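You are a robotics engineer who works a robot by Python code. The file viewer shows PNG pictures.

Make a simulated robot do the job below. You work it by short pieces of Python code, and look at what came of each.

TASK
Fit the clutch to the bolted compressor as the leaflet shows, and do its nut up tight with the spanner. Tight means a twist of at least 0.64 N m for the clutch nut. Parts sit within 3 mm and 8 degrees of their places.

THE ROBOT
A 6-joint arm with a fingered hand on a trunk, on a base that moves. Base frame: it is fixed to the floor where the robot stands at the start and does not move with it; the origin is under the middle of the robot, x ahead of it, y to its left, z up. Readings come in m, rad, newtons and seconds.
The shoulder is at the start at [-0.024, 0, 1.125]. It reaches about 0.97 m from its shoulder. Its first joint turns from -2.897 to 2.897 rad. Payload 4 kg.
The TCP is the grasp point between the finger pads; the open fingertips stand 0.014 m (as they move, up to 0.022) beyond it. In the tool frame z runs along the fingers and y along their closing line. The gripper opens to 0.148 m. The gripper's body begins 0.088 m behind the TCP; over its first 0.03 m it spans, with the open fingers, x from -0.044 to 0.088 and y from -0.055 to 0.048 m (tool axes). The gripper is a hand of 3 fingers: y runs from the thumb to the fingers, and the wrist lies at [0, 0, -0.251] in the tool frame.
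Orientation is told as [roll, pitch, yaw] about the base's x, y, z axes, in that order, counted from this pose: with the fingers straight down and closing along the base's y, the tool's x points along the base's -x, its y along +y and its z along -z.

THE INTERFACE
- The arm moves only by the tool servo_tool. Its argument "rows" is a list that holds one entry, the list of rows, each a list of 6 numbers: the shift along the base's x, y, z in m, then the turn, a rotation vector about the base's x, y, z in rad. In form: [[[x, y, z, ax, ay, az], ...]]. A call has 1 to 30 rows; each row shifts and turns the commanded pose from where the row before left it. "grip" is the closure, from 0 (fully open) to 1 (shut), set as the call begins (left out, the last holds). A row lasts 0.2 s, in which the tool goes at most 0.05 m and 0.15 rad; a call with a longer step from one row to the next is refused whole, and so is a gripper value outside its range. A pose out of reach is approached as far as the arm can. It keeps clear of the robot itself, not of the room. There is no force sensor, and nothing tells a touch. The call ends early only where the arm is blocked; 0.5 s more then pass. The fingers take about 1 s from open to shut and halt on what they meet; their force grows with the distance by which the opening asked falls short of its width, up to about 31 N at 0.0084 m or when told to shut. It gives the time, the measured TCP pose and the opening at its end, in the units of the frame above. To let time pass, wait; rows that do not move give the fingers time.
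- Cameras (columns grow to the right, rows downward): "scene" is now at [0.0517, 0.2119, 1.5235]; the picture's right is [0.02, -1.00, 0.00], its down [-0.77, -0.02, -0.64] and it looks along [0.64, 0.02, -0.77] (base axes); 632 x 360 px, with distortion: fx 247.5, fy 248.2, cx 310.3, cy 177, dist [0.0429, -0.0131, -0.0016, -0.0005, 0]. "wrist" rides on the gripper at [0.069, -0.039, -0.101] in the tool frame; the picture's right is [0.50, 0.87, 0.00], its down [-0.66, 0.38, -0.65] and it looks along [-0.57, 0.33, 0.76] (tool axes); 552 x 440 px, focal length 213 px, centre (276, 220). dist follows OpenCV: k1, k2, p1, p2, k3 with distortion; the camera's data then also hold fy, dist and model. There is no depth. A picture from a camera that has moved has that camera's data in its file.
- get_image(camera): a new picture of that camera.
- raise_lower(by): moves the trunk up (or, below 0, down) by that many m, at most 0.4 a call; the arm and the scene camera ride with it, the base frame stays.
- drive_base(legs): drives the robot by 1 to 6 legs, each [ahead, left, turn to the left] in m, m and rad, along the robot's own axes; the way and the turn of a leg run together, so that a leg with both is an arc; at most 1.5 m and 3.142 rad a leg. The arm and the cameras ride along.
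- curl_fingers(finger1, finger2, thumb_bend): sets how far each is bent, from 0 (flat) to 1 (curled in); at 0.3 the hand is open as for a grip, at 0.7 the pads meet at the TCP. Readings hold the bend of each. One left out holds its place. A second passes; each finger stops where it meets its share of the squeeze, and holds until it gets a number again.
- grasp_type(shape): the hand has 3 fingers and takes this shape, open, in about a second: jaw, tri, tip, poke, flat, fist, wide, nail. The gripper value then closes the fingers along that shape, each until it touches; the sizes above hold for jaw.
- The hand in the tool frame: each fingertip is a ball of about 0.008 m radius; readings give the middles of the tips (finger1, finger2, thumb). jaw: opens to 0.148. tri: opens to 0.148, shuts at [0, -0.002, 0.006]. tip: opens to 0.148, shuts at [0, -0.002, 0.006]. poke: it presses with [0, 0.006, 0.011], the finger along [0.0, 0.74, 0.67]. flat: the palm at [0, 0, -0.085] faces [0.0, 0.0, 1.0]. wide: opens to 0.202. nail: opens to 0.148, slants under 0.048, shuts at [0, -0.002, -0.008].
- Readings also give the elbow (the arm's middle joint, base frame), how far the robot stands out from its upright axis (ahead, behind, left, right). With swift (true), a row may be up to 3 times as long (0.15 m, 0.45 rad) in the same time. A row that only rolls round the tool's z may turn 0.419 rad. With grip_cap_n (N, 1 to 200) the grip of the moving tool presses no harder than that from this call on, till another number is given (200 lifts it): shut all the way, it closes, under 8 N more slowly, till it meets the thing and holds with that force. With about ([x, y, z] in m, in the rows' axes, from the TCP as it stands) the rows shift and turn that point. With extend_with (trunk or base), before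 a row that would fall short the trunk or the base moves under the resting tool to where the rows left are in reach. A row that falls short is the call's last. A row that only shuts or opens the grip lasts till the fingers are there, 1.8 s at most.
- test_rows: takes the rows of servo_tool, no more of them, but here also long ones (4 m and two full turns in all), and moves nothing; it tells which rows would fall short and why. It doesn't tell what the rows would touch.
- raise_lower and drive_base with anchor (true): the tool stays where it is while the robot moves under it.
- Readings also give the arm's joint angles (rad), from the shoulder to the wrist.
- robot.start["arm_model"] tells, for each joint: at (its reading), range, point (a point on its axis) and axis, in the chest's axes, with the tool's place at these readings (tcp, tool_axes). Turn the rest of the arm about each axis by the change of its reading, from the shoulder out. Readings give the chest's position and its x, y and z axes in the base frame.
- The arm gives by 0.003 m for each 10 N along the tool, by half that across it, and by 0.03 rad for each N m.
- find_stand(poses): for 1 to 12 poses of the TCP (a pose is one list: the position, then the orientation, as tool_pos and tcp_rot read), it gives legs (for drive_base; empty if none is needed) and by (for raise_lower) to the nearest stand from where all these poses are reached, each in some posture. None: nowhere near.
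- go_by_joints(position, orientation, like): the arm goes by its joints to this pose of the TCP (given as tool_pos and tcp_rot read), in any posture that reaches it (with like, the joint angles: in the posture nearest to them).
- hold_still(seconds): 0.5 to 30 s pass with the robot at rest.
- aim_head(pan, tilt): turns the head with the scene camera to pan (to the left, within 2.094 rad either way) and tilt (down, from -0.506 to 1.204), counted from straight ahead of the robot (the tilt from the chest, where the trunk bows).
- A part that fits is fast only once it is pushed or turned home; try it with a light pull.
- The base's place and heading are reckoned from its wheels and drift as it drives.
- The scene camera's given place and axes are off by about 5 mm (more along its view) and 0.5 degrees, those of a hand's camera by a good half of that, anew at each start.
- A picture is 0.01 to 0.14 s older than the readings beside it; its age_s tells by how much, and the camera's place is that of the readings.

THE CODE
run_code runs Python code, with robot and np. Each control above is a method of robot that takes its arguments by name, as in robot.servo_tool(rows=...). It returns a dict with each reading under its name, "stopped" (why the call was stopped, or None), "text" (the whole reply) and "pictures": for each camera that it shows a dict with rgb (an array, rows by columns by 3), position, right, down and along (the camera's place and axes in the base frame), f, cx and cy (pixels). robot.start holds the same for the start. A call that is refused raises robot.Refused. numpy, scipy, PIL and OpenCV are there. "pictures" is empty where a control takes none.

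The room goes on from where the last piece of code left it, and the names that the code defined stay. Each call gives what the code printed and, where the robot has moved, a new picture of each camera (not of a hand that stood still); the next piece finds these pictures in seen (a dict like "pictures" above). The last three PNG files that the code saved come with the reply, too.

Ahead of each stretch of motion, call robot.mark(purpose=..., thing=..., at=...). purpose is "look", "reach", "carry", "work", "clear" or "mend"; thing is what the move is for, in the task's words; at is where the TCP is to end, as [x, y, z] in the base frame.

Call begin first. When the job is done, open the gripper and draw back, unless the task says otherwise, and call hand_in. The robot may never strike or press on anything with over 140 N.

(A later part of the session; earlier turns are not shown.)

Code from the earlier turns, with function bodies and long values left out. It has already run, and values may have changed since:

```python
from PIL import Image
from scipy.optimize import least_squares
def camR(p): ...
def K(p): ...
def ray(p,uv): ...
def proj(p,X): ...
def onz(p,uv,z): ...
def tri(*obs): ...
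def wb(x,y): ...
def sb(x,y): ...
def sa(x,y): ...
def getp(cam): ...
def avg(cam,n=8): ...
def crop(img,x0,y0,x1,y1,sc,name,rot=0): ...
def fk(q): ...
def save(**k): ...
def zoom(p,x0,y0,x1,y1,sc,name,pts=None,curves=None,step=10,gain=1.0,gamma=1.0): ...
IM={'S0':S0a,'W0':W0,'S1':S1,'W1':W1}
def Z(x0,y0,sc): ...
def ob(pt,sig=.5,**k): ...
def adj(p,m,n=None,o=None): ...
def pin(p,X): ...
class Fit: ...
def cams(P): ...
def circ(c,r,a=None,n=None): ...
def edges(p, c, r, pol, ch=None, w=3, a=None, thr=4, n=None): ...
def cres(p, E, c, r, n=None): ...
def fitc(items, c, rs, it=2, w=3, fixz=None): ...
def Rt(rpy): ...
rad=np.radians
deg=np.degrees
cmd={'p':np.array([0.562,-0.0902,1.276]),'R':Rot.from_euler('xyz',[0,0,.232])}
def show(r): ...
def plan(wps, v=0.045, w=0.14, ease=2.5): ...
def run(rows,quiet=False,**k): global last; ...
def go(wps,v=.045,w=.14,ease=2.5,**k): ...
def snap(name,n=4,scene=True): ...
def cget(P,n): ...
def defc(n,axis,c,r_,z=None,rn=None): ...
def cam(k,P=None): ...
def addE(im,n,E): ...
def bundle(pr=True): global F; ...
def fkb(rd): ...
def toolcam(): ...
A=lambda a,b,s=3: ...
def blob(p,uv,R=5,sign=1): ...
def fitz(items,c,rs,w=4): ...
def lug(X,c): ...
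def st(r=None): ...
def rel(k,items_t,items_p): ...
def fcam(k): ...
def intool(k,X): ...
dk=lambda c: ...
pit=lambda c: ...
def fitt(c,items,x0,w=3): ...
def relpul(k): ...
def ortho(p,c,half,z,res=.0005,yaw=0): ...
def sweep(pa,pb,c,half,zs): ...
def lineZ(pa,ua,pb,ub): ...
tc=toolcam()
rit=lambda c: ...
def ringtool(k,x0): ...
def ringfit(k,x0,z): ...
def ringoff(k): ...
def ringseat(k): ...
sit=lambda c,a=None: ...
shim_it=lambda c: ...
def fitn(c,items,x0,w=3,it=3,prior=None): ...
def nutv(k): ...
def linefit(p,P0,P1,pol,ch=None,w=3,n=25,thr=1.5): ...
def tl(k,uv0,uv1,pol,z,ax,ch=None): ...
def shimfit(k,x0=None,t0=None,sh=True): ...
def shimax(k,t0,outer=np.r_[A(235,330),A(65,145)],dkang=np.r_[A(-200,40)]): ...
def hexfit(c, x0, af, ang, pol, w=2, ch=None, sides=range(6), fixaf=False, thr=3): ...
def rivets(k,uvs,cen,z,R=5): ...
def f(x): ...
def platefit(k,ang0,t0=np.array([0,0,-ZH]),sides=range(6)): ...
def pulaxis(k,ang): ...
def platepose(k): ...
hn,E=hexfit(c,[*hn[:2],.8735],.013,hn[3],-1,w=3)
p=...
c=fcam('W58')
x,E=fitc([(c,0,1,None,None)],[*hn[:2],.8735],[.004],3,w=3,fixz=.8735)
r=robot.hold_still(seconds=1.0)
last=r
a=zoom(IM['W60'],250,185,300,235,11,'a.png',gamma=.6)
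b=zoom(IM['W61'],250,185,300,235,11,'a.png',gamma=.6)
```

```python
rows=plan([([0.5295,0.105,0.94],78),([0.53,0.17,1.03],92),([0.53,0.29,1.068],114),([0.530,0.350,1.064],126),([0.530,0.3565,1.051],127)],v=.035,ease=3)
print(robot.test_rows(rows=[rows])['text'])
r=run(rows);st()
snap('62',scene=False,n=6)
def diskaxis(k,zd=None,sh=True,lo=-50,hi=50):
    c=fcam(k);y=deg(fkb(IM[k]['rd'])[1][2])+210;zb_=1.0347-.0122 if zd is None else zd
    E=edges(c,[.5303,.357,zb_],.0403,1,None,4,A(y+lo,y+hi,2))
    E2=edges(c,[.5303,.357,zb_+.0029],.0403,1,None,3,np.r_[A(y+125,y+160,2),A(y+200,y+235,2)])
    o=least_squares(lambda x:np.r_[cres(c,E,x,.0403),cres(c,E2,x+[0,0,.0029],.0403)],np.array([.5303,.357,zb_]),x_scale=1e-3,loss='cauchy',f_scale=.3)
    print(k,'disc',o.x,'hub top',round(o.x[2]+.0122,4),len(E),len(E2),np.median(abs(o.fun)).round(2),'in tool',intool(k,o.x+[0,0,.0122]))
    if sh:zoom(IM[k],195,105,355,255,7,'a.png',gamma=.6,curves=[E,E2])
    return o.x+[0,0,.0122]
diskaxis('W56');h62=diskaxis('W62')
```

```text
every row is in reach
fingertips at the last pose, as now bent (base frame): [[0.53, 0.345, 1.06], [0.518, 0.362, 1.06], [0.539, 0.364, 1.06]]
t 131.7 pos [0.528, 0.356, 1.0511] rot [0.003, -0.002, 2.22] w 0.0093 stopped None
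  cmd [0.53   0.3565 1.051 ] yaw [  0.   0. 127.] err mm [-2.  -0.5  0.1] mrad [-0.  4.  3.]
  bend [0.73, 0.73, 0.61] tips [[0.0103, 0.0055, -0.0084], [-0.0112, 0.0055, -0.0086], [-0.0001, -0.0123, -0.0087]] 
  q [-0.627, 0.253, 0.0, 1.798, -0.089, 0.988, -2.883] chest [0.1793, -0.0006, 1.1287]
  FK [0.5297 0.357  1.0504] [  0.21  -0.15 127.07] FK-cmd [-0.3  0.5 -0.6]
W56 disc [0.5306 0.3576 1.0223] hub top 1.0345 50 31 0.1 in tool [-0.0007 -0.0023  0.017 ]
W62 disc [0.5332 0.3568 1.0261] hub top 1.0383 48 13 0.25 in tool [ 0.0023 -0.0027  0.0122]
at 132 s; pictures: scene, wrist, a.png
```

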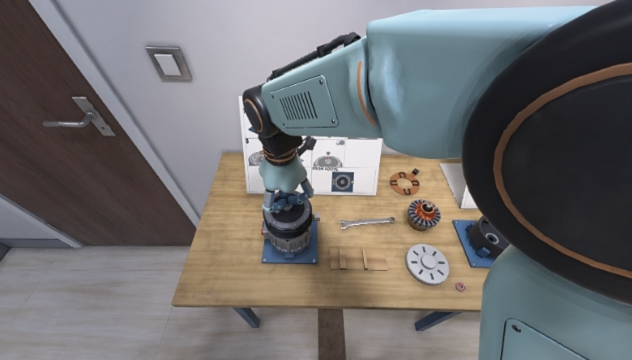

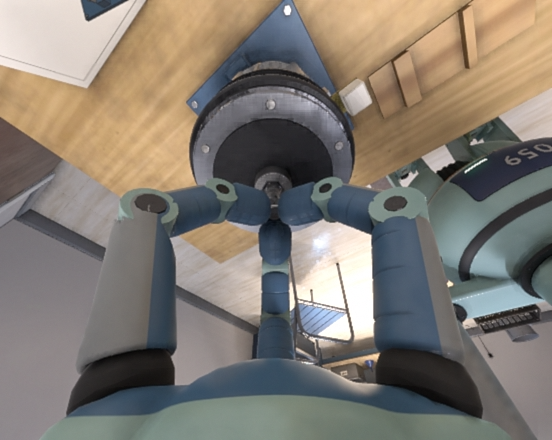

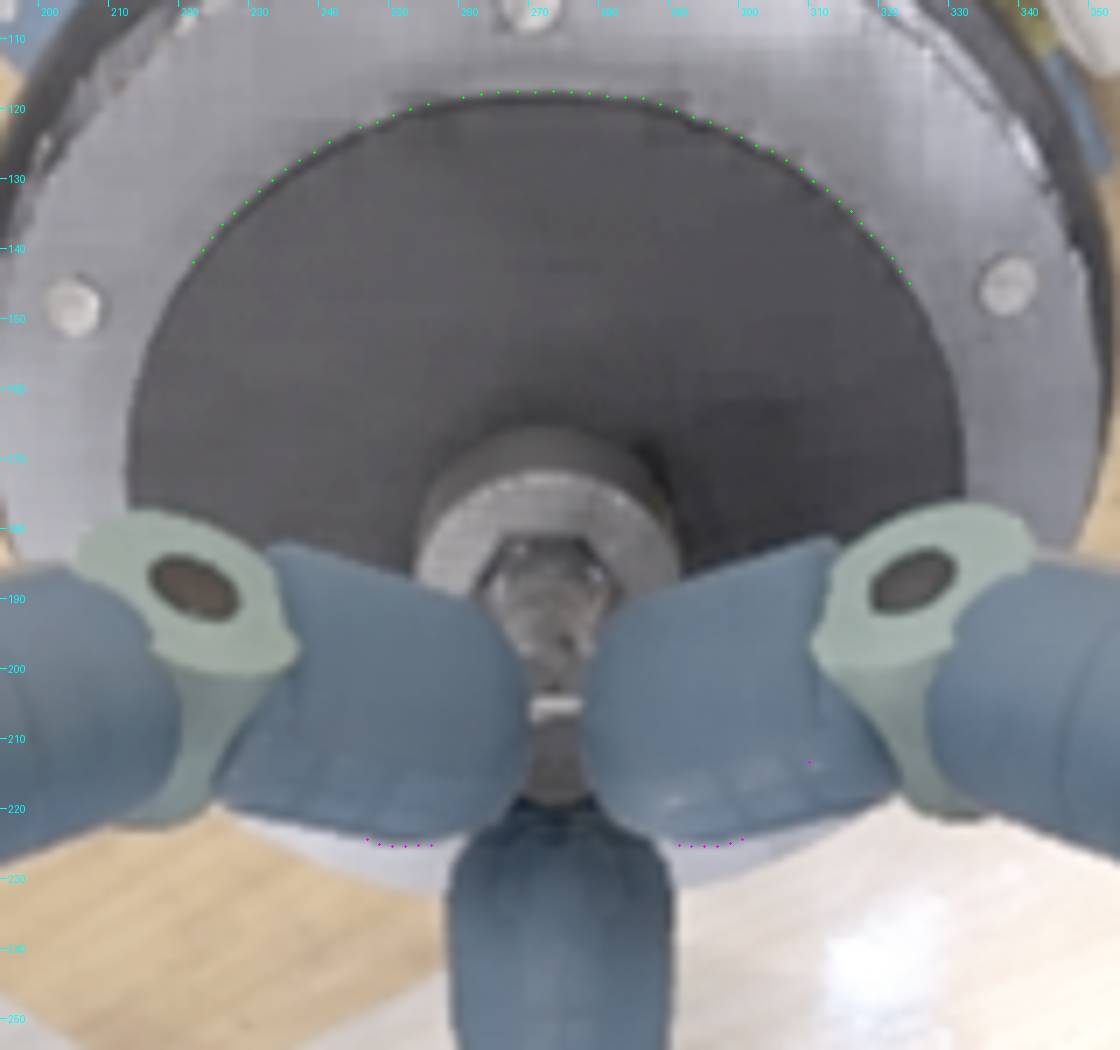

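```python
def axis(k,zh=1.0345,sh=True,span=78,hubspan=55):
    c=fcam(k);y=deg(fkb(IM[k]['rd'])[1][2])+210
    E=edges(c,[.5306,.357,zh-.0122],.0403,1,None,4,A(y-span,y+span,2))
    E2=edges(c,[.5306,.357,zh],.0126,-1,None,3,A(y-hubspan,y+hubspan,3)) if hubspan else np.zeros((0,2))
    g=lambda x:np.r_[cres(c,E,x-[0,0,.0122],.0403),cres(c,E2,x,.0126) if len(E2) else []]
    o=least_squares(g,np.array([.5306,.357,zh]),x_scale=1e-3,loss='cauchy',f_scale=.3)
    o2=least_squares(lambda x:g(np.r_[x,zh]),o.x[:2],x_scale=1e-3,loss='cauchy',f_scale=.3)
    print(k,'hub',o.x,'fixed z',o2.x,len(E),len(E2),np.median(abs(o.fun)).round(2),'in tool',intool(k,o.x),intool(k,np.r_[o2.x,zh]))
    if sh:zoom(IM[k],215,140,335,245,9,'a.png',gamma=.6,curves=[E,E2,pin(c,circ([*o.x[:2],o.x[2]+.0083],.003))])
    return o.x
axis('W56');h62=axis('W62')
p,e=fkb(last);tN=np.array([.0005,-.0003,-.0007]);print('nut',p+Rt(e)@tN)
for k in('W59','W61','W62'):
    I=IM[k]['rgbf'][204:208].mean((0,2));print(k,I[266:284].round().astype(int))
print(pin(tc,[[0,0,-.0072],[.0005,-.0003,-.0072]]))
```

```text
W56 hub [0.5305 0.3575 1.0352] fixed z [0.5306 0.3576] 78 37 0.1 in tool [-0.0005 -0.0024  0.0163] [-0.0007 -0.0023  0.017 ]
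W62 hub [0.5325 0.357  1.0353] fixed z [0.5323 0.3572] 78 37 0.18 in tool [ 0.0018 -0.0023  0.0151] [ 0.0016 -0.0022  0.0159]
nut [0.5302 0.3568 1.0511]
W59 [43 41 39 36 33 26 23 22 22 22 21 22 30 46 50 52 53 53]
W61 [42 41 40 36 40 60 66 62 58 58 67 76 52 43 46 47 49 50]
W62 [ 54  51  49  43  57  94 100  97  92  93  91  80  60  57  60  63  65  68]
[[274.2686 215.0983]
 [274.2465 214.3142]]
at 132 s; pictures: a.png
```

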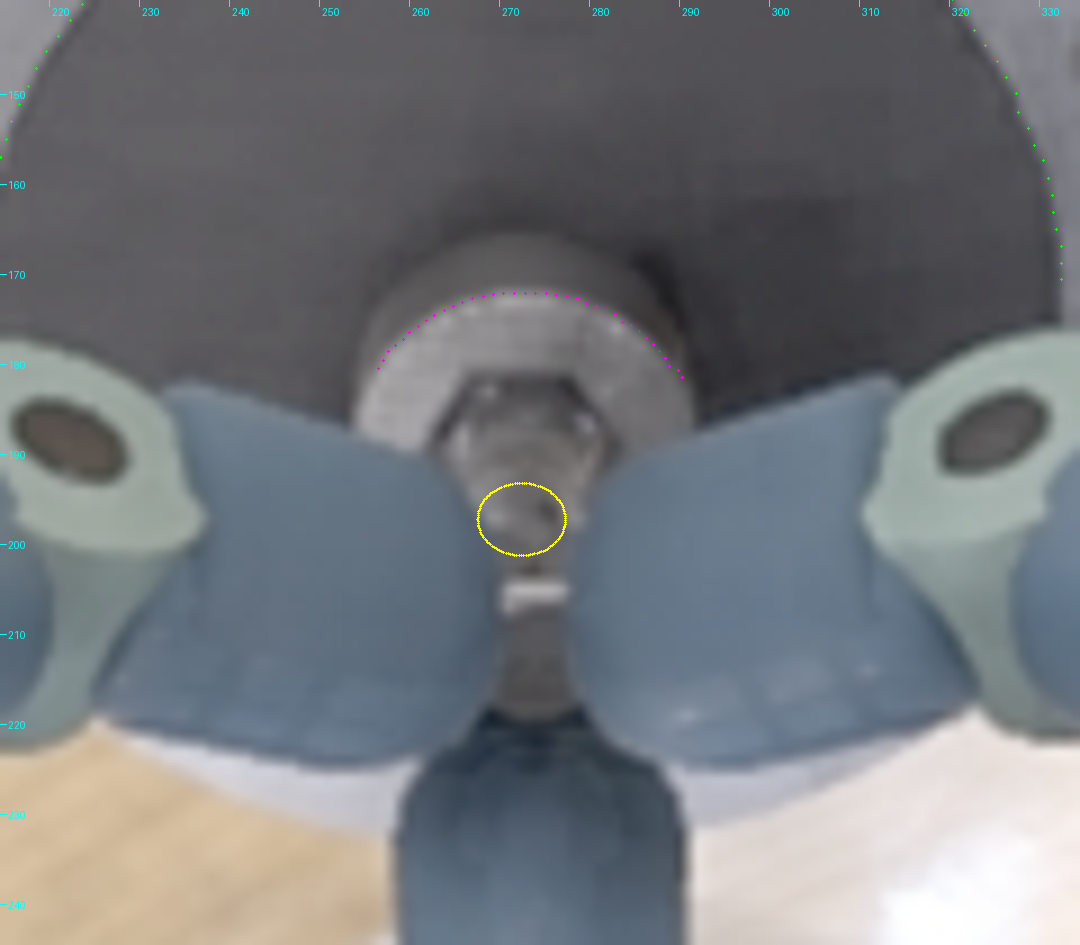

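```python
r=run([[.0019,.0002,-.002,0,0,0],[0,0,-.004,0,0,0]],quiet=True);st()
snap('63',scene=False,n=6);h=axis('W63',hubspan=45)
print(IM['W63']['rgbf'][194:224,273:276].mean((1,2)).round().astype(int))
```

```text
FK [0.5323 0.3582 1.0443] [  0.07  -0.2  127.12] FK-cmd [ 0.4  1.5 -0.7]
W63 hub [0.5325 0.3575 1.0353] fixed z [0.5323 0.3576] 77 30 0.11 in tool [0.0007 0.0003 0.0089] [0.0005 0.0004 0.0098]
[ 39  40  41  44  58  65  59  52  47  40  63 105  80  47  25  22  50  88  83  50  37  38  36  35  41  36  22  22  23  27]
at 133 s; pictures: scene, wrist, a.png
```

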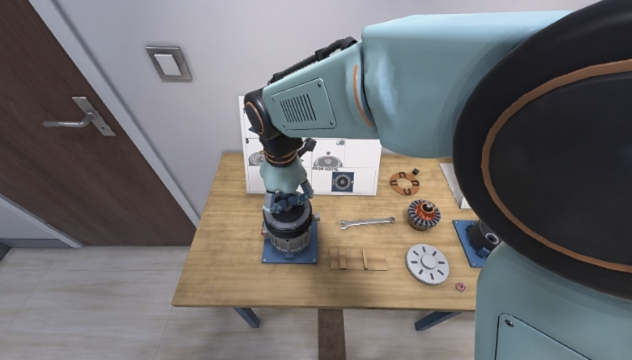

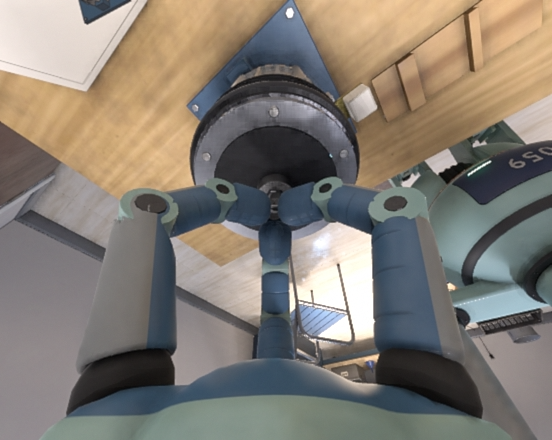

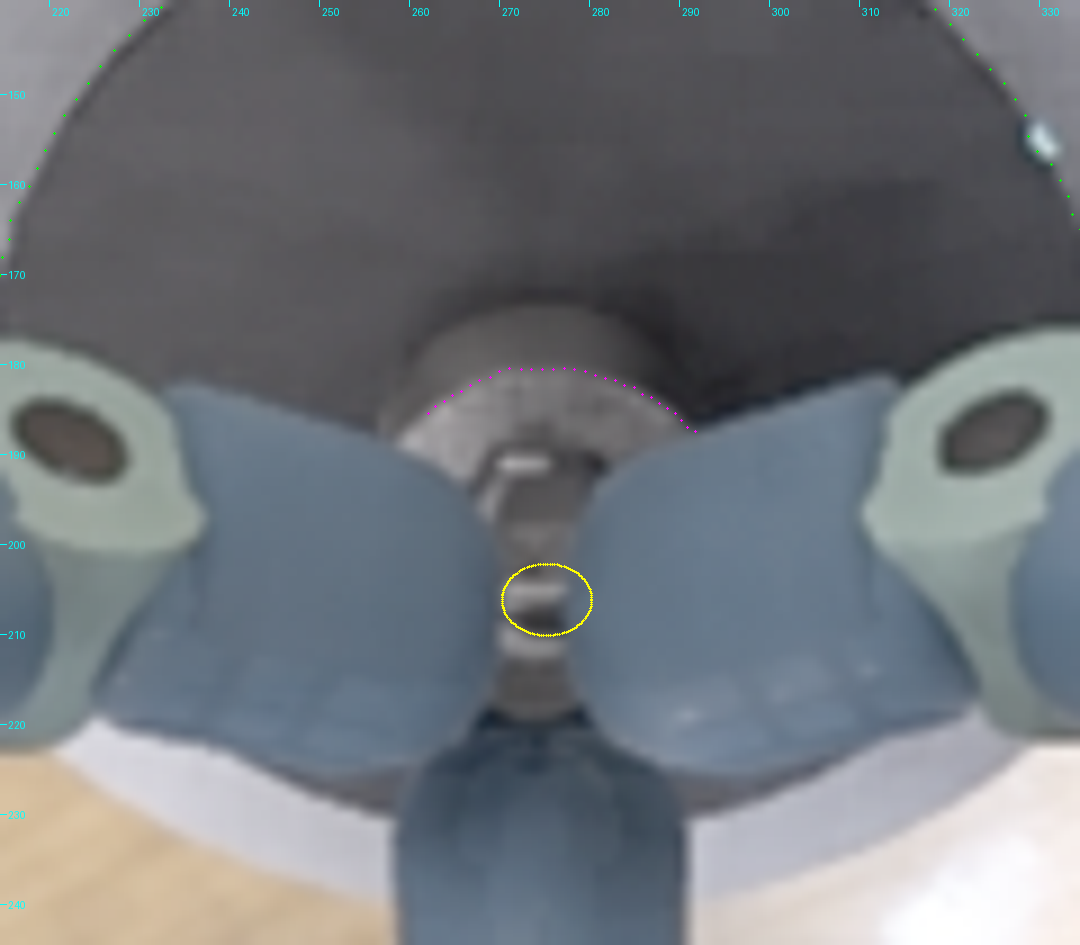

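```python
r=run([[-.0007,-.0006,0,0,0,0],[0,0,-.002,0,0,0],[0,0,-.002,0,0,0]],quiet=True);st();print(r['fingertips'])
snap('64',scene=False,n=6);h=axis('W64',hubspan=40)
print(IM['W64']['rgbf'][194:224,273:276].mean((1,2)).round().astype(int))
```

```text
FK [0.5319 0.3571 1.0414] [  0.03  -0.22 127.05] FK-cmd [0.7 1.  0.4]
[[0.0103, 0.0055, -0.0084], [-0.0112, 0.0055, -0.0086], [-0.0001, -0.0123, -0.0087]]
W64 hub [0.5328 0.3573 1.0358] fixed z [0.5325 0.3575] 75 23 0.14 in tool [ 0.0005 -0.0009  0.0056] [ 0.0001 -0.0007  0.0069]
[ 34  37  41  60  69  67  62  53  42 109 194 139  78  37  24  26  26  26  25  29  40  40  38  36  30  28  32  30  43  32]
at 133 s; pictures: scene, wrist, a.png
```

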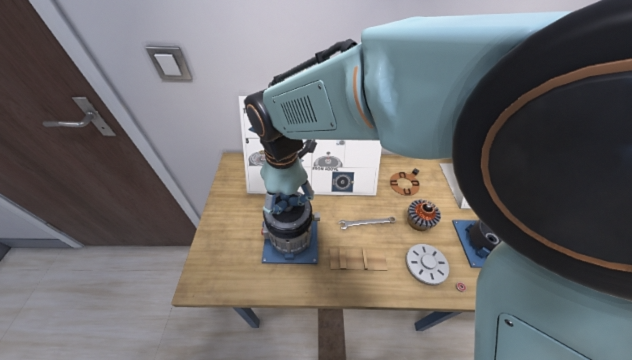

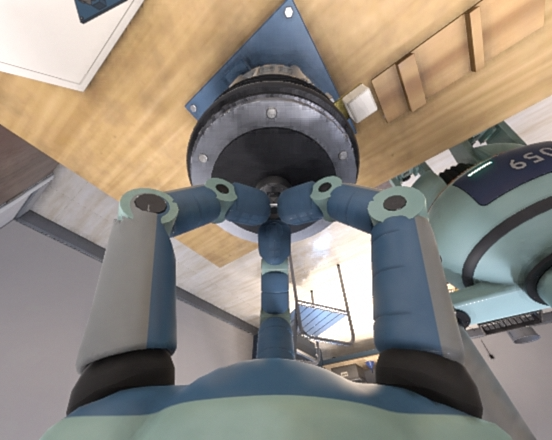

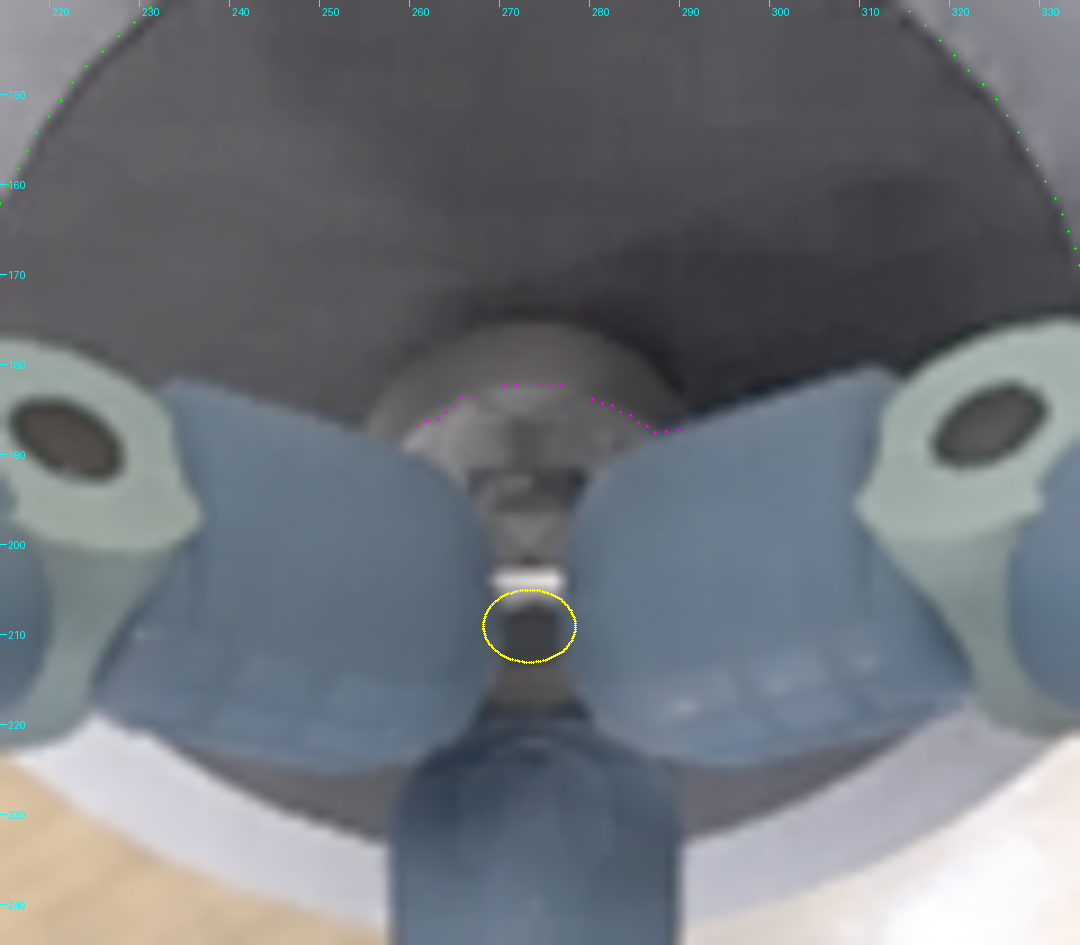

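```python
robot.mark(purpose="work",thing="clutch nut (run down by hand)",at=[0.532,0.357,1.036])
def roll(d,w=.40,ease=1.5):
    n=1
    while True:
        k=np.arange(n)+.5;wt=np.minimum(1,np.minimum(k,n-k)/ease+.15)
        if wt.sum()*w>=abs(rad(d)):break
        n+=1
    return [[0,0,0,0,0,float(a)] for a in wt/wt.sum()*rad(d)]
r=run([[0,0,-.001,0,0,0]]+roll(-160,.3),grip_cap_n=8);st()
snap('65',scene=False,n=6);h=axis('W65',hubspan=40)
print(IM['W65']['rgbf'][194:224,273:276].mean((1,2)).round().astype(int))
```

```text
t 136.2 pos [0.53, 0.3576, 1.0407] rot [-0.001, 0.0, -0.575] w 0.009 stopped None
  cmd [0.5312 0.3561 1.04  ] yaw [  0.   0. -33.] err mm [-1.2  1.5  0.7] mrad [-1.  1.  1.]
  bend [0.73, 0.73, 0.61] tips [[0.0103, 0.0055, -0.0084], [-0.0112, 0.0055, -0.0086], [-0.0001, -0.0123, -0.0087]] 
  q [-0.625, 0.269, 0.0, 1.806, -0.094, 0.962, -0.087] chest [0.179, -0.0004, 1.1287]
  FK [0.5313 0.3582 1.0403] [ -0.06   0.01 -32.98] FK-cmd [0.1 2.1 0.3]
W65 hub [0.5309 0.358  1.0345] fixed z [0.5309 0.358 ] 76 27 0.16 in tool [ 0.0003 -0.0003  0.0059] [ 0.0003 -0.0003  0.0058]
[29 36 47 48 42 41 38 36 33 37 34 30 29 33 38 38 40 39 39 41 39 32 30 35 44 29 30 31 42 39]
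at 136 s; pictures: scene, wrist, a.png
```

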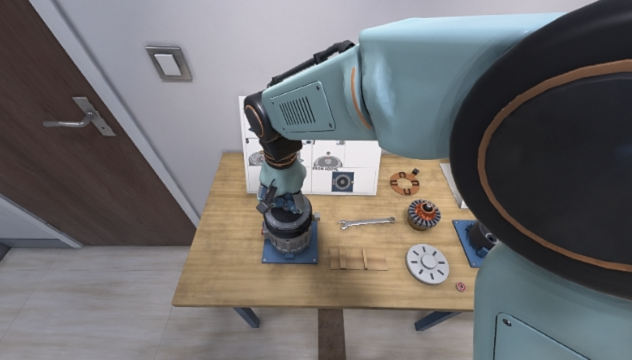

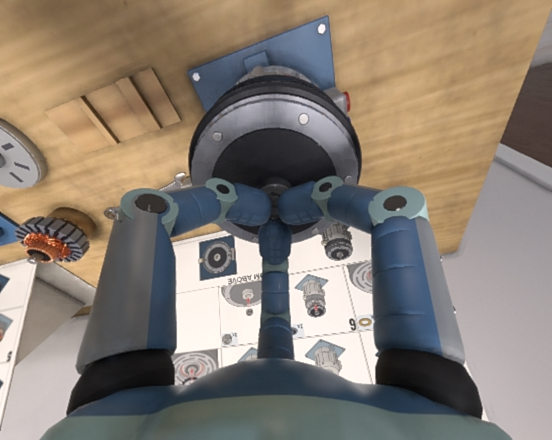

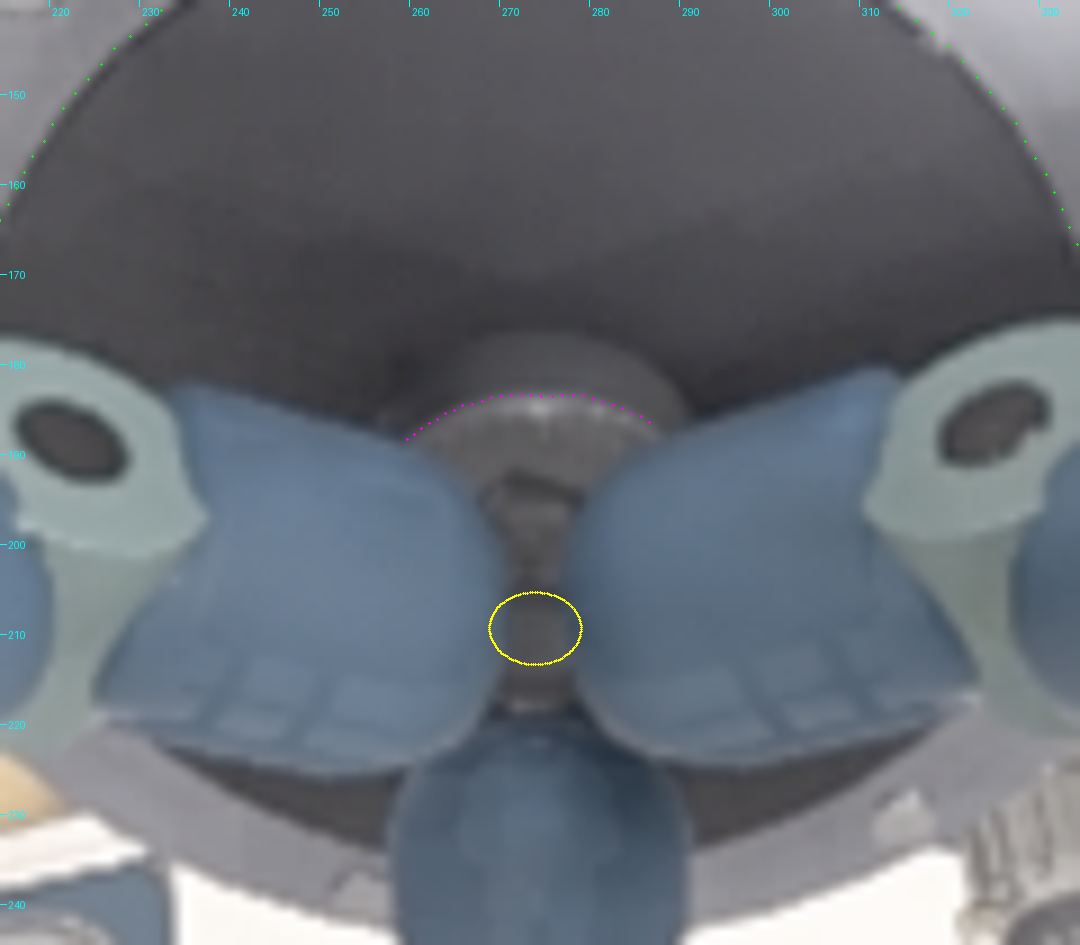

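```python
r=run([[0,0,-.001,0,0,0]]+roll(-168,.38));st()
snap('66',scene=False,n=6);h=axis('W66',hubspan=36)
print(IM['W66']['rgbf'][180:224,273:276].mean((1,2)).round().astype(int))
```

```text
t 138.5 pos [0.5316, 0.3563, 1.0395] rot [-0.003, 0.003, 2.781] w 0.0092 stopped None
  cmd [0.5312 0.3561 1.039 ] yaw [  0.   0. 159.] err mm [0.4 0.2 0.5] mrad [ 2. -4.  6.]
  bend [0.73, 0.73, 0.61] tips [[0.0103, 0.0055, -0.0084], [-0.0112, 0.0055, -0.0086], [-0.0001, -0.0123, -0.0087]] 
  q [-0.625, 0.267, 0.0, 1.813, -0.098, 0.953, 2.841] chest [0.1794, -0.0006, 1.1287]
  FK [0.5319 0.3572 1.0391] [ -0.12   0.19 159.41] FK-cmd [0.7 1.1 0.1]
W66 hub [0.5327 0.3578 1.0353] fixed z [0.5325 0.3578] 68 6 0.14 in tool [ 0.0005 -0.0008  0.0038] [ 0.0004 -0.0007  0.0046]
[47 49 52 57 62 45 36 30 29 29 29 28 29 39 58 45 35 44 55 57 55 48 44 45 30 25 27 31 41 42 50 49 47 49 48 46 41 40 38 27 33 31 44 35]
at 138 s; pictures: scene, wrist, a.png
```

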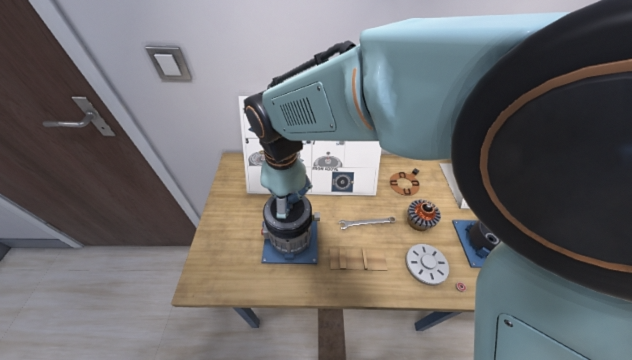

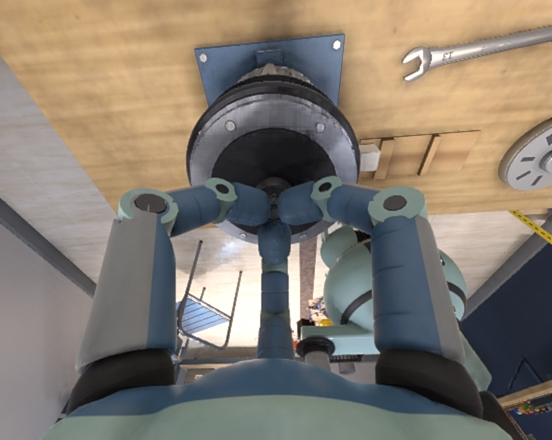

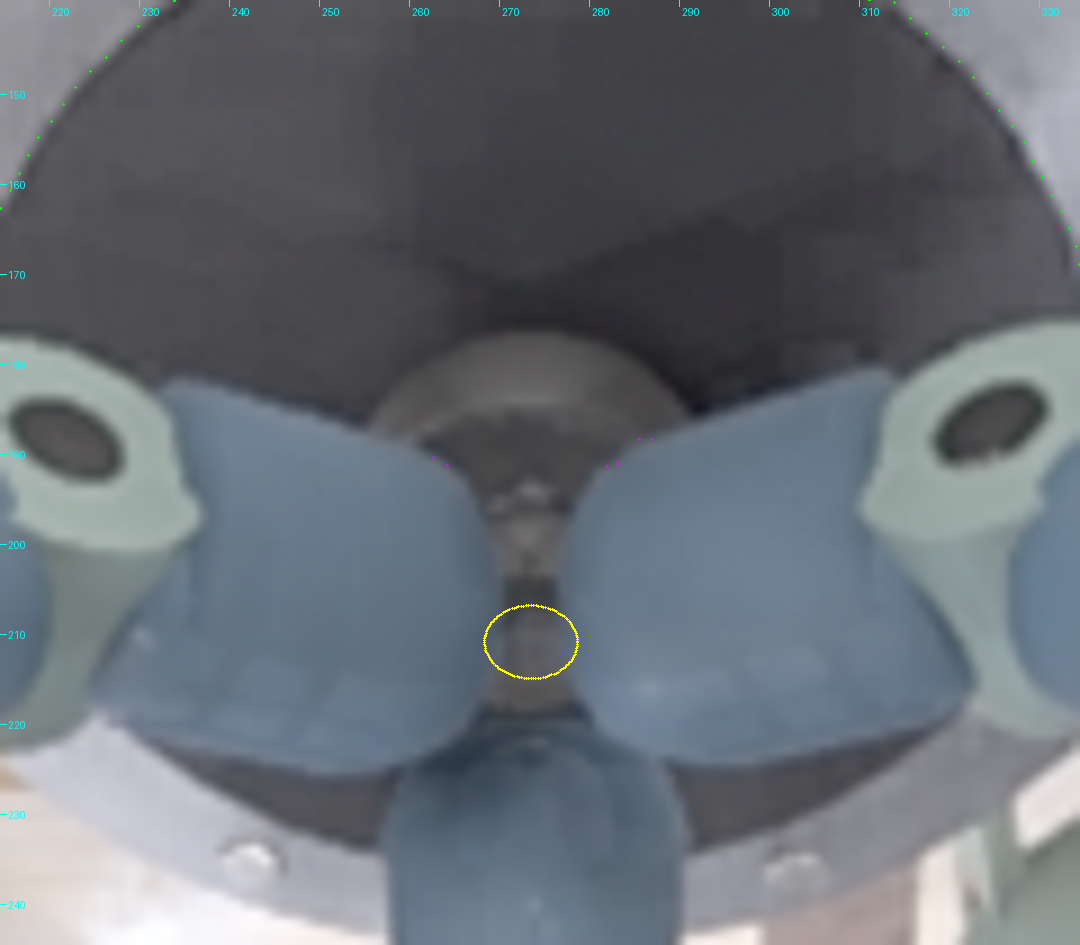

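```python
st()
print(last['text'])
snap('67')
zoom(IM['W67'],176,120,376,320,4,'a.png')
```

```text
  FK [0.5319 0.3572 1.0391] [ -0.12   0.19 159.41] FK-cmd [0.7 1.1 0.1]
t: 138.5
tool_pos: [0.5316, 0.3563, 1.0395]
tcp_rot: [-0.003, 0.003, 2.781]
width: 0.0092
shape: nail
bend: [0.73, 0.73, 0.61]
fingertips: [[0.0103, 0.0055, -0.0084], [-0.0112, 0.0055, -0.0086], [-0.0001, -0.0123, -0.0087]]
joint angles: [-0.625, 0.267, 0.0, 1.813, -0.098, 0.953, 2.841]
elbow: [0.3412, 0.1178, 1.4597]
joints allow a turn about the tool's z of: [0.175, -5.76]
trunk travel left (down, up): [-0.275, 0.042]
robot x, y, heading: [0.2335, 0.0129, 0.231]
stands out: [0.48, 0.278, 0.332, 0.26]
chest position: [0.1794, -0.0006, 1.1287]
chest axes: [[0.9643, 0.2293, -0.1323], [-0.2313, 0.9729, 0.0001], [0.1287, 0.0305, 0.9912]]
head pan, tilt: [0.024, 0.871]
at 138 s; pictures: a.png
```

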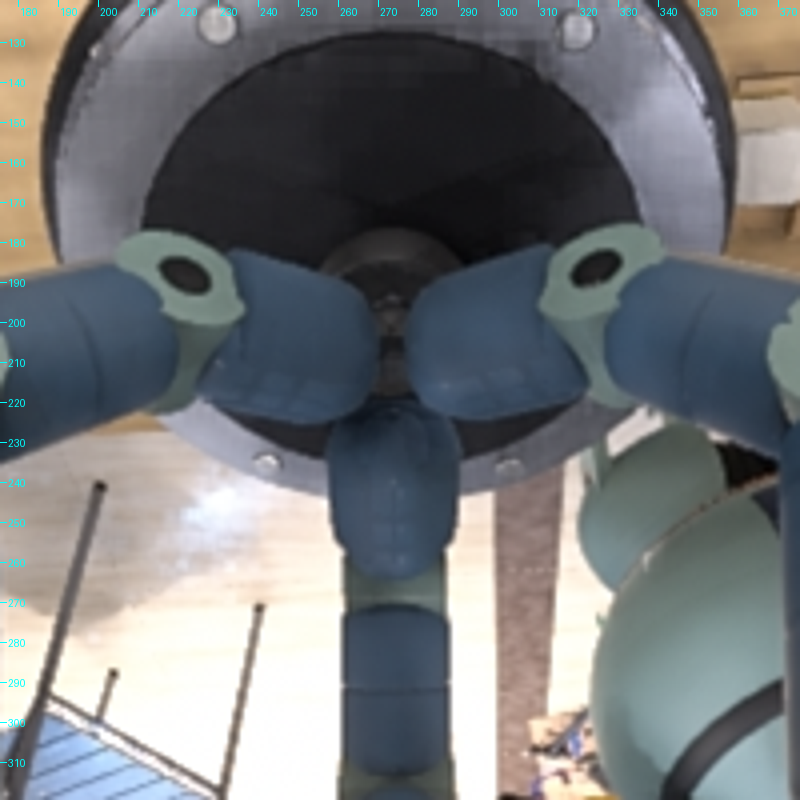

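```python
robot.mark(purpose='work',thing='clutch nut',at=[0.5312,0.3561,1.039])
r=run([[0]*6],grip=0.82,grip_cap_n=8);st()
print(r['fingertips'],r['width'])
snap('68',scene=False,n=6)
zoom(IM['W68'],232,160,312,240,10,'a.png',gamma=.6)
```

```text
t 139.7 pos [0.5302, 0.3555, 1.0394] rot [-0.001, 0.003, 2.781] w 0.0258 stopped None
  cmd [0.5312 0.3561 1.039 ] yaw [  0.   0. 159.] err mm [-1.  -0.6  0.4] mrad [-0. -3.  6.]
  bend [0.68, 0.68, 0.56] tips [[0.0181, 0.0101, -0.0083], [-0.0175, 0.0102, -0.0081], [-0.0003, -0.0218, -0.0078]] 
  q [-0.623, 0.269, 0.0, 1.815, -0.098, 0.951, 2.841] chest [0.1793, -0.0005, 1.1287]
  FK [0.532  0.3564 1.0375] [ -0.     0.16 159.32] FK-cmd [ 0.8  0.3 -1.5]
[[0.0181, 0.0101, -0.0083], [-0.0175, 0.0102, -0.0081], [-0.0003, -0.0218, -0.0078]] 0.0258
at 140 s; pictures: scene, wrist, a.png
```

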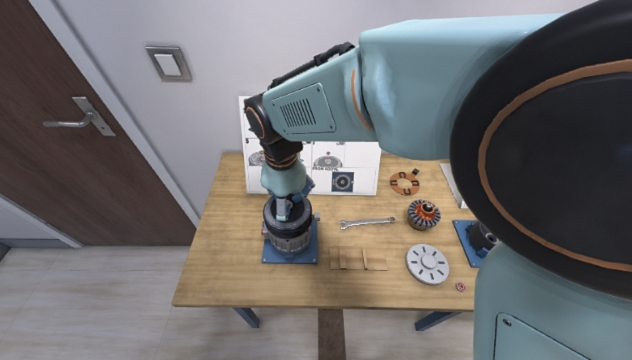

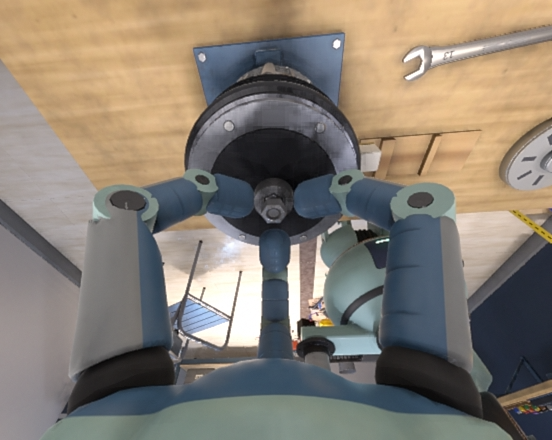

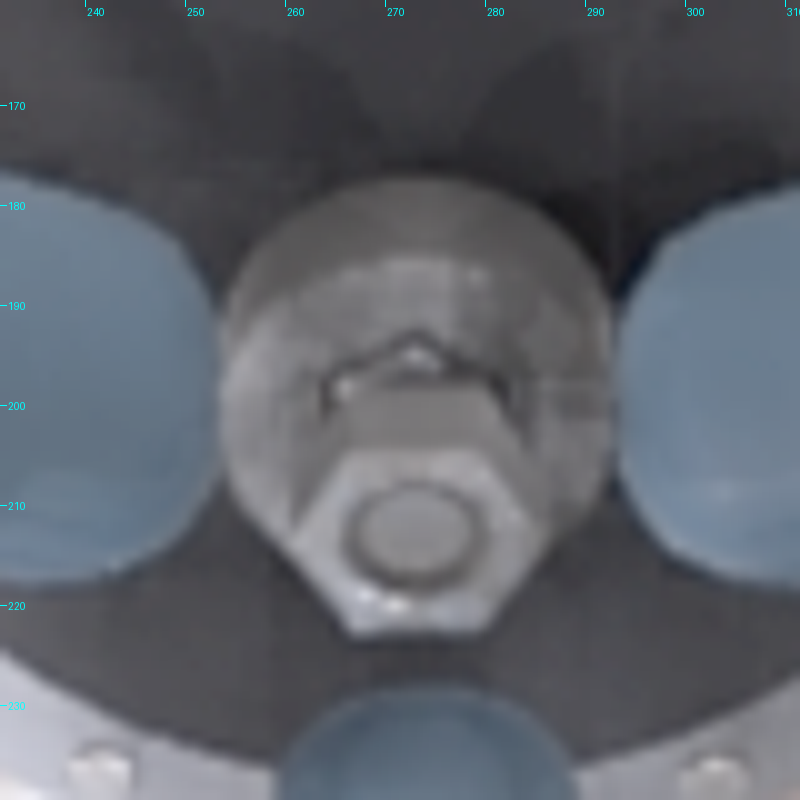

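```python
c=fcam('W68')
x=axis('W68',sh=False)
z=Z(232,160,10)
hub=x.copy()
def zat(uv,dxy):
    # height at which the ray passes the given xy
    o=least_squares(lambda z_:(pin(c,[*dxy,z_[0]])[0]-uv),[1.04]);return o.x[0],o.fun.round(2)
a=rad(159.32+210);d=np.array([np.cos(a),np.sin(a)])
print('stud tip centre',zat(np.array(z(415,528)),hub[:2]))
print('near flat top',zat(np.array(z(413,450)),hub[:2]+.0065*d))
print('near flat bottom',zat(np.array(z(413,385)),hub[:2]+.0065*d))
print('far flat top',zat(np.array(z(418,637)),hub[:2]-.0065*d))
print('hub near top',zat(np.array(z(413,258)),hub[:2]+.0125*d))
print('hub near bottom',zat(np.array(z(413,175)),hub[:2]+.0125*d))
h,E=hexfit(c,[*hub[:2],1.044],.013,159.32+180,-1)
zoom(IM['W68'],232,160,312,240,10,'a.png',gamma=.6,curves=E+[pin(c,circ(hub,.0125))])
```

```text
W68 hub [0.5332 0.3573 1.0354] fixed z [0.533  0.3572] 45 17 0.17 in tool [ 0.0008 -0.0013  0.0021] [ 0.0006 -0.0012  0.003 ]
stud tip centre (np.float64(1.0437708672842856), array([0.07, 0.  ]))
near flat top (np.float64(1.0450303881140561), array([0.16, 0.  ]))
near flat bottom (np.float64(1.0388267000181026), array([0.21, 0.  ]))
far flat top (np.float64(1.0458710424398023), array([-0.15, -0.  ]))
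hub near top (np.float64(1.0349112373600264), array([0.15, 0.  ]))
hub near bottom (np.float64(1.0255221080045769), array([0.22, 0.  ]))
hex [0.5322 0.3571 0.0131] ang 339.89 [9, 9, 9, 9, 9, 9] 0.13
at 140 s; pictures: a.png
```

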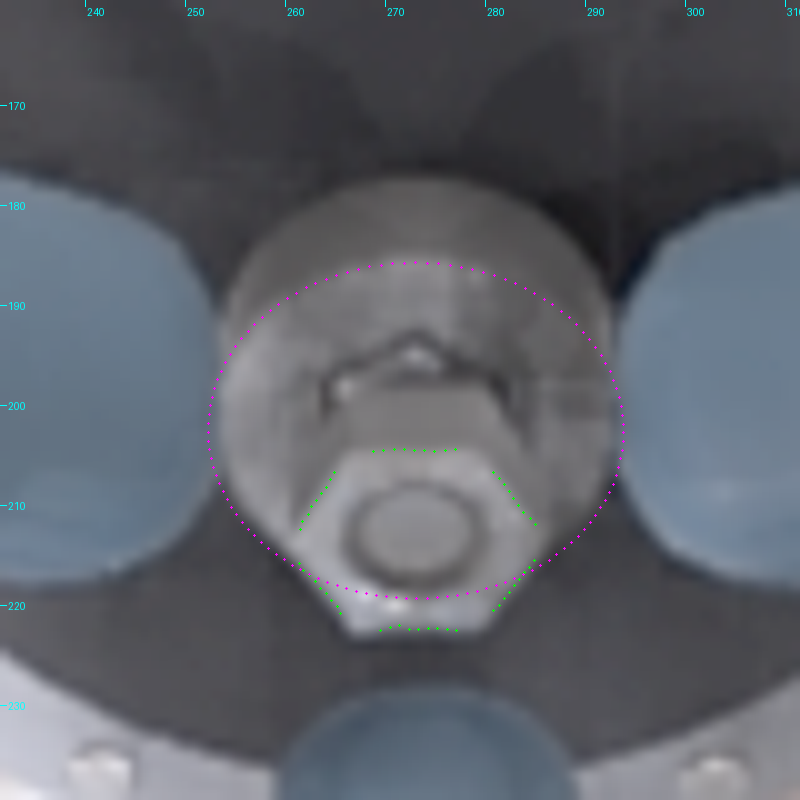

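```python
def stroke(d,dp=(0,0,0),w=.38,ease=1.5):
    rows=roll(d,w,ease);s=sum(x[5] for x in rows)
    for x in rows:
        for i in range(3):x[i]=float(dp[i]*x[5]/s)
    return rows
robot.mark(purpose='work',thing='clutch nut',at=[0.5312,0.3565,1.036])
r=run(stroke(300,(0.0,0.0005,-0.0015)),swift=True);st()
snap('69',scene=False,n=4)
x=axis('W69',sh=False)
h,E=hexfit(fcam('W69'),[*x[:2],1.0453],.013,39.9,-1)
zoom(IM['W69'],232,160,312,240,10,'a.png',gamma=.6,curves=E)
```

```text
t 143.0 pos [0.5308, 0.3571, 1.036] rot [-0.001, -0.004, 1.736] w 0.026 stopped None
  cmd [0.5312 0.3566 1.0375] yaw [ 0.  0. 99.] err mm [-0.4  0.5 -1.5] mrad [ 4. -0.  8.]
  bend [0.68, 0.68, 0.56] tips [[0.0181, 0.0101, -0.0083], [-0.0175, 0.0102, -0.0081], [-0.0003, -0.0206, -0.0072]] 
  q [-0.621, 0.271, 0.0, 1.817, -0.091, 0.948, -2.4] chest [0.1793, -0.0006, 1.1287]
  FK [0.5313 0.3564 1.0359] [ 0.13 -0.12 99.27] FK-cmd [ 0.1 -0.2 -1.6]
W69 hub [0.5322 0.3558 1.0347] fixed z [0.5321 0.3558] 70 22 0.13 in tool [ 0.0007 -0.0007  0.0012] [ 0.0007 -0.0007  0.0014]
hex [0.5325 0.3554 0.0127] ang 40.37 [9, 9, 9, 9, 9, 9] 0.15
at 143 s; pictures: scene, wrist, a.png
```

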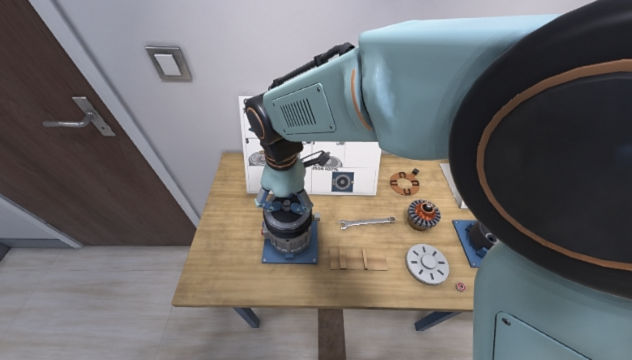

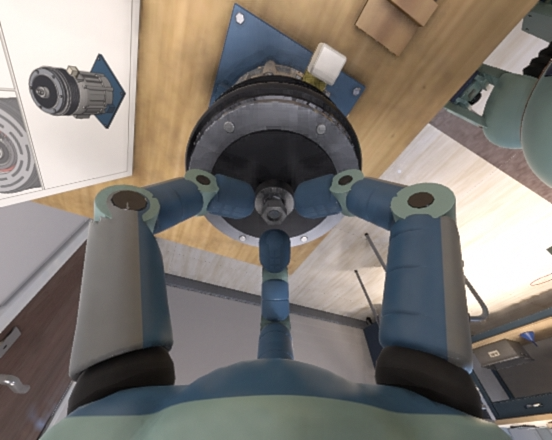

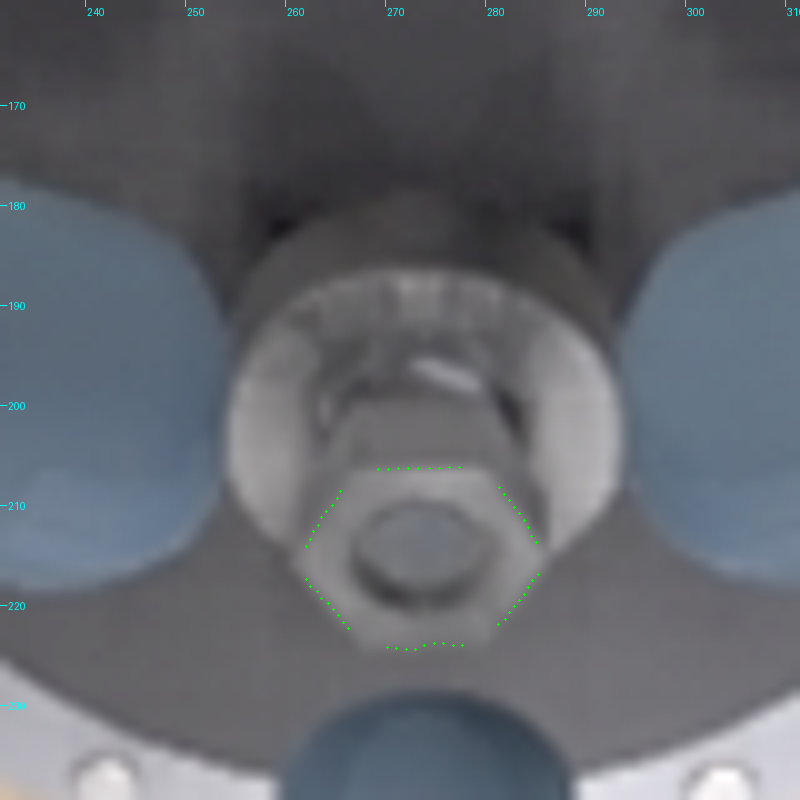

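```python
r=run([[0]*6],grip=1.0,grip_cap_n=8);st()
r=run([[0]*6]*2+stroke(-300,(0,0,-0.0011),w=.36),swift=True);st()
r=run([[0]*6],grip=0.82);st()
def nutlook(k,ang):
    snap(k,scene=False,n=4);k='W'+k
    x=axis(k,sh=False);c=fcam(k)
    h,E=hexfit(c,[*x[:2],x[2]+.009],.013,ang,-1)
    # nut top height: where the ray through the hex centre meets the axis
    uv=pin(c,[*h[:2],x[2]+.009])[0]
    o=least_squares(lambda z_:(pin(c,[*x[:2],z_[0]])[0]-uv),[1.04])
    print('nut top over hub top mm',(o.x[0]-x[2])*1e3,o.fun.round(2))
    zoom(IM[k],232,160,312,240,10,'a.png',gamma=.6,curves=E);return x,h
x,h=nutlook('70',39.9)
```

```text
t 144.3 pos [0.5309, 0.3569, 1.0363] rot [0.002, -0.003, 1.73] w 0.009 stopped None
  cmd [0.5312 0.3566 1.0375] yaw [ 0.  0. 99.] err mm [-0.3  0.3 -1.2] mrad [3. 2. 2.]
  bend [0.73, 0.73, 0.61] tips [[0.0106, 0.0054, -0.0075], [-0.0106, 0.0059, -0.0087], [0.0003, -0.0121, -0.0095]] 
  q [-0.621, 0.271, 0.0, 1.817, -0.091, 0.948, -2.396] chest [0.1793, -0.0007, 1.1287]
  FK [0.5313 0.3563 1.0359] [ 0.13 -0.12 99.04] FK-cmd [ 0.1 -0.3 -1.6]
t 148.4 pos [0.5312, 0.3573, 1.0355] rot [-0.007, 0.001, 2.772] w 0.0095 stopped None
  cmd [0.5312 0.3566 1.0364] yaw [  0.   0. 159.] err mm [ 0.   0.7 -0.9] mrad [ 6. -3. -3.]
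  bend [0.73, 0.73, 0.61] tips [[0.0102, 0.0048, -0.0086], [-0.0101, 0.0061, -0.008], [0.0003, -0.0121, -0.0095]] 
  q [-0.623, 0.271, 0.0, 1.819, -0.094, 0.941, 2.847] chest [0.1791, -0.0008, 1.1287]
  FK [0.5314 0.3573 1.0355] [ -0.3    0.04 158.87] FK-cmd [ 0.2  0.7 -0.9]
t 149.6 pos [0.531, 0.3565, 1.0338] rot [-0.004, 0.001, 2.775] w 0.0261 stopped None
  cmd [0.5312 0.3566 1.0364] yaw [  0.   0. 159.] err mm [-0.2 -0.1 -2.6] mrad [ 3. -2. -0.]
  bend [0.68, 0.68, 0.56] tips [[0.0195, 0.0098, -0.0079], [-0.0193, 0.0114, -0.0081], [0.0004, -0.0226, -0.0083]] 
  q [-0.623, 0.272, 0.0, 1.822, -0.096, 0.935, 2.845] chest [0.1793, -0.0005, 1.1287]
  FK [0.5319 0.3575 1.0339] [ -0.37   0.14 159.06] FK-cmd [ 0.7  0.9 -2.5]
W70 hub [0.5328 0.3578 1.0353] fixed z [0.5325 0.3577] 48 28 0.17 in tool [ 0.0008 -0.0006 -0.0014] [ 0.0006 -0.0004 -0.0006]
hex [0.5328 0.3578 0.0129] ang 39.27 [9, 9, 9, 9, 9, 9] 0.12
nut top over hub top mm 8.983820403914544 [0.01 0.  ]
at 150 s; pictures: scene, wrist, a.png
```

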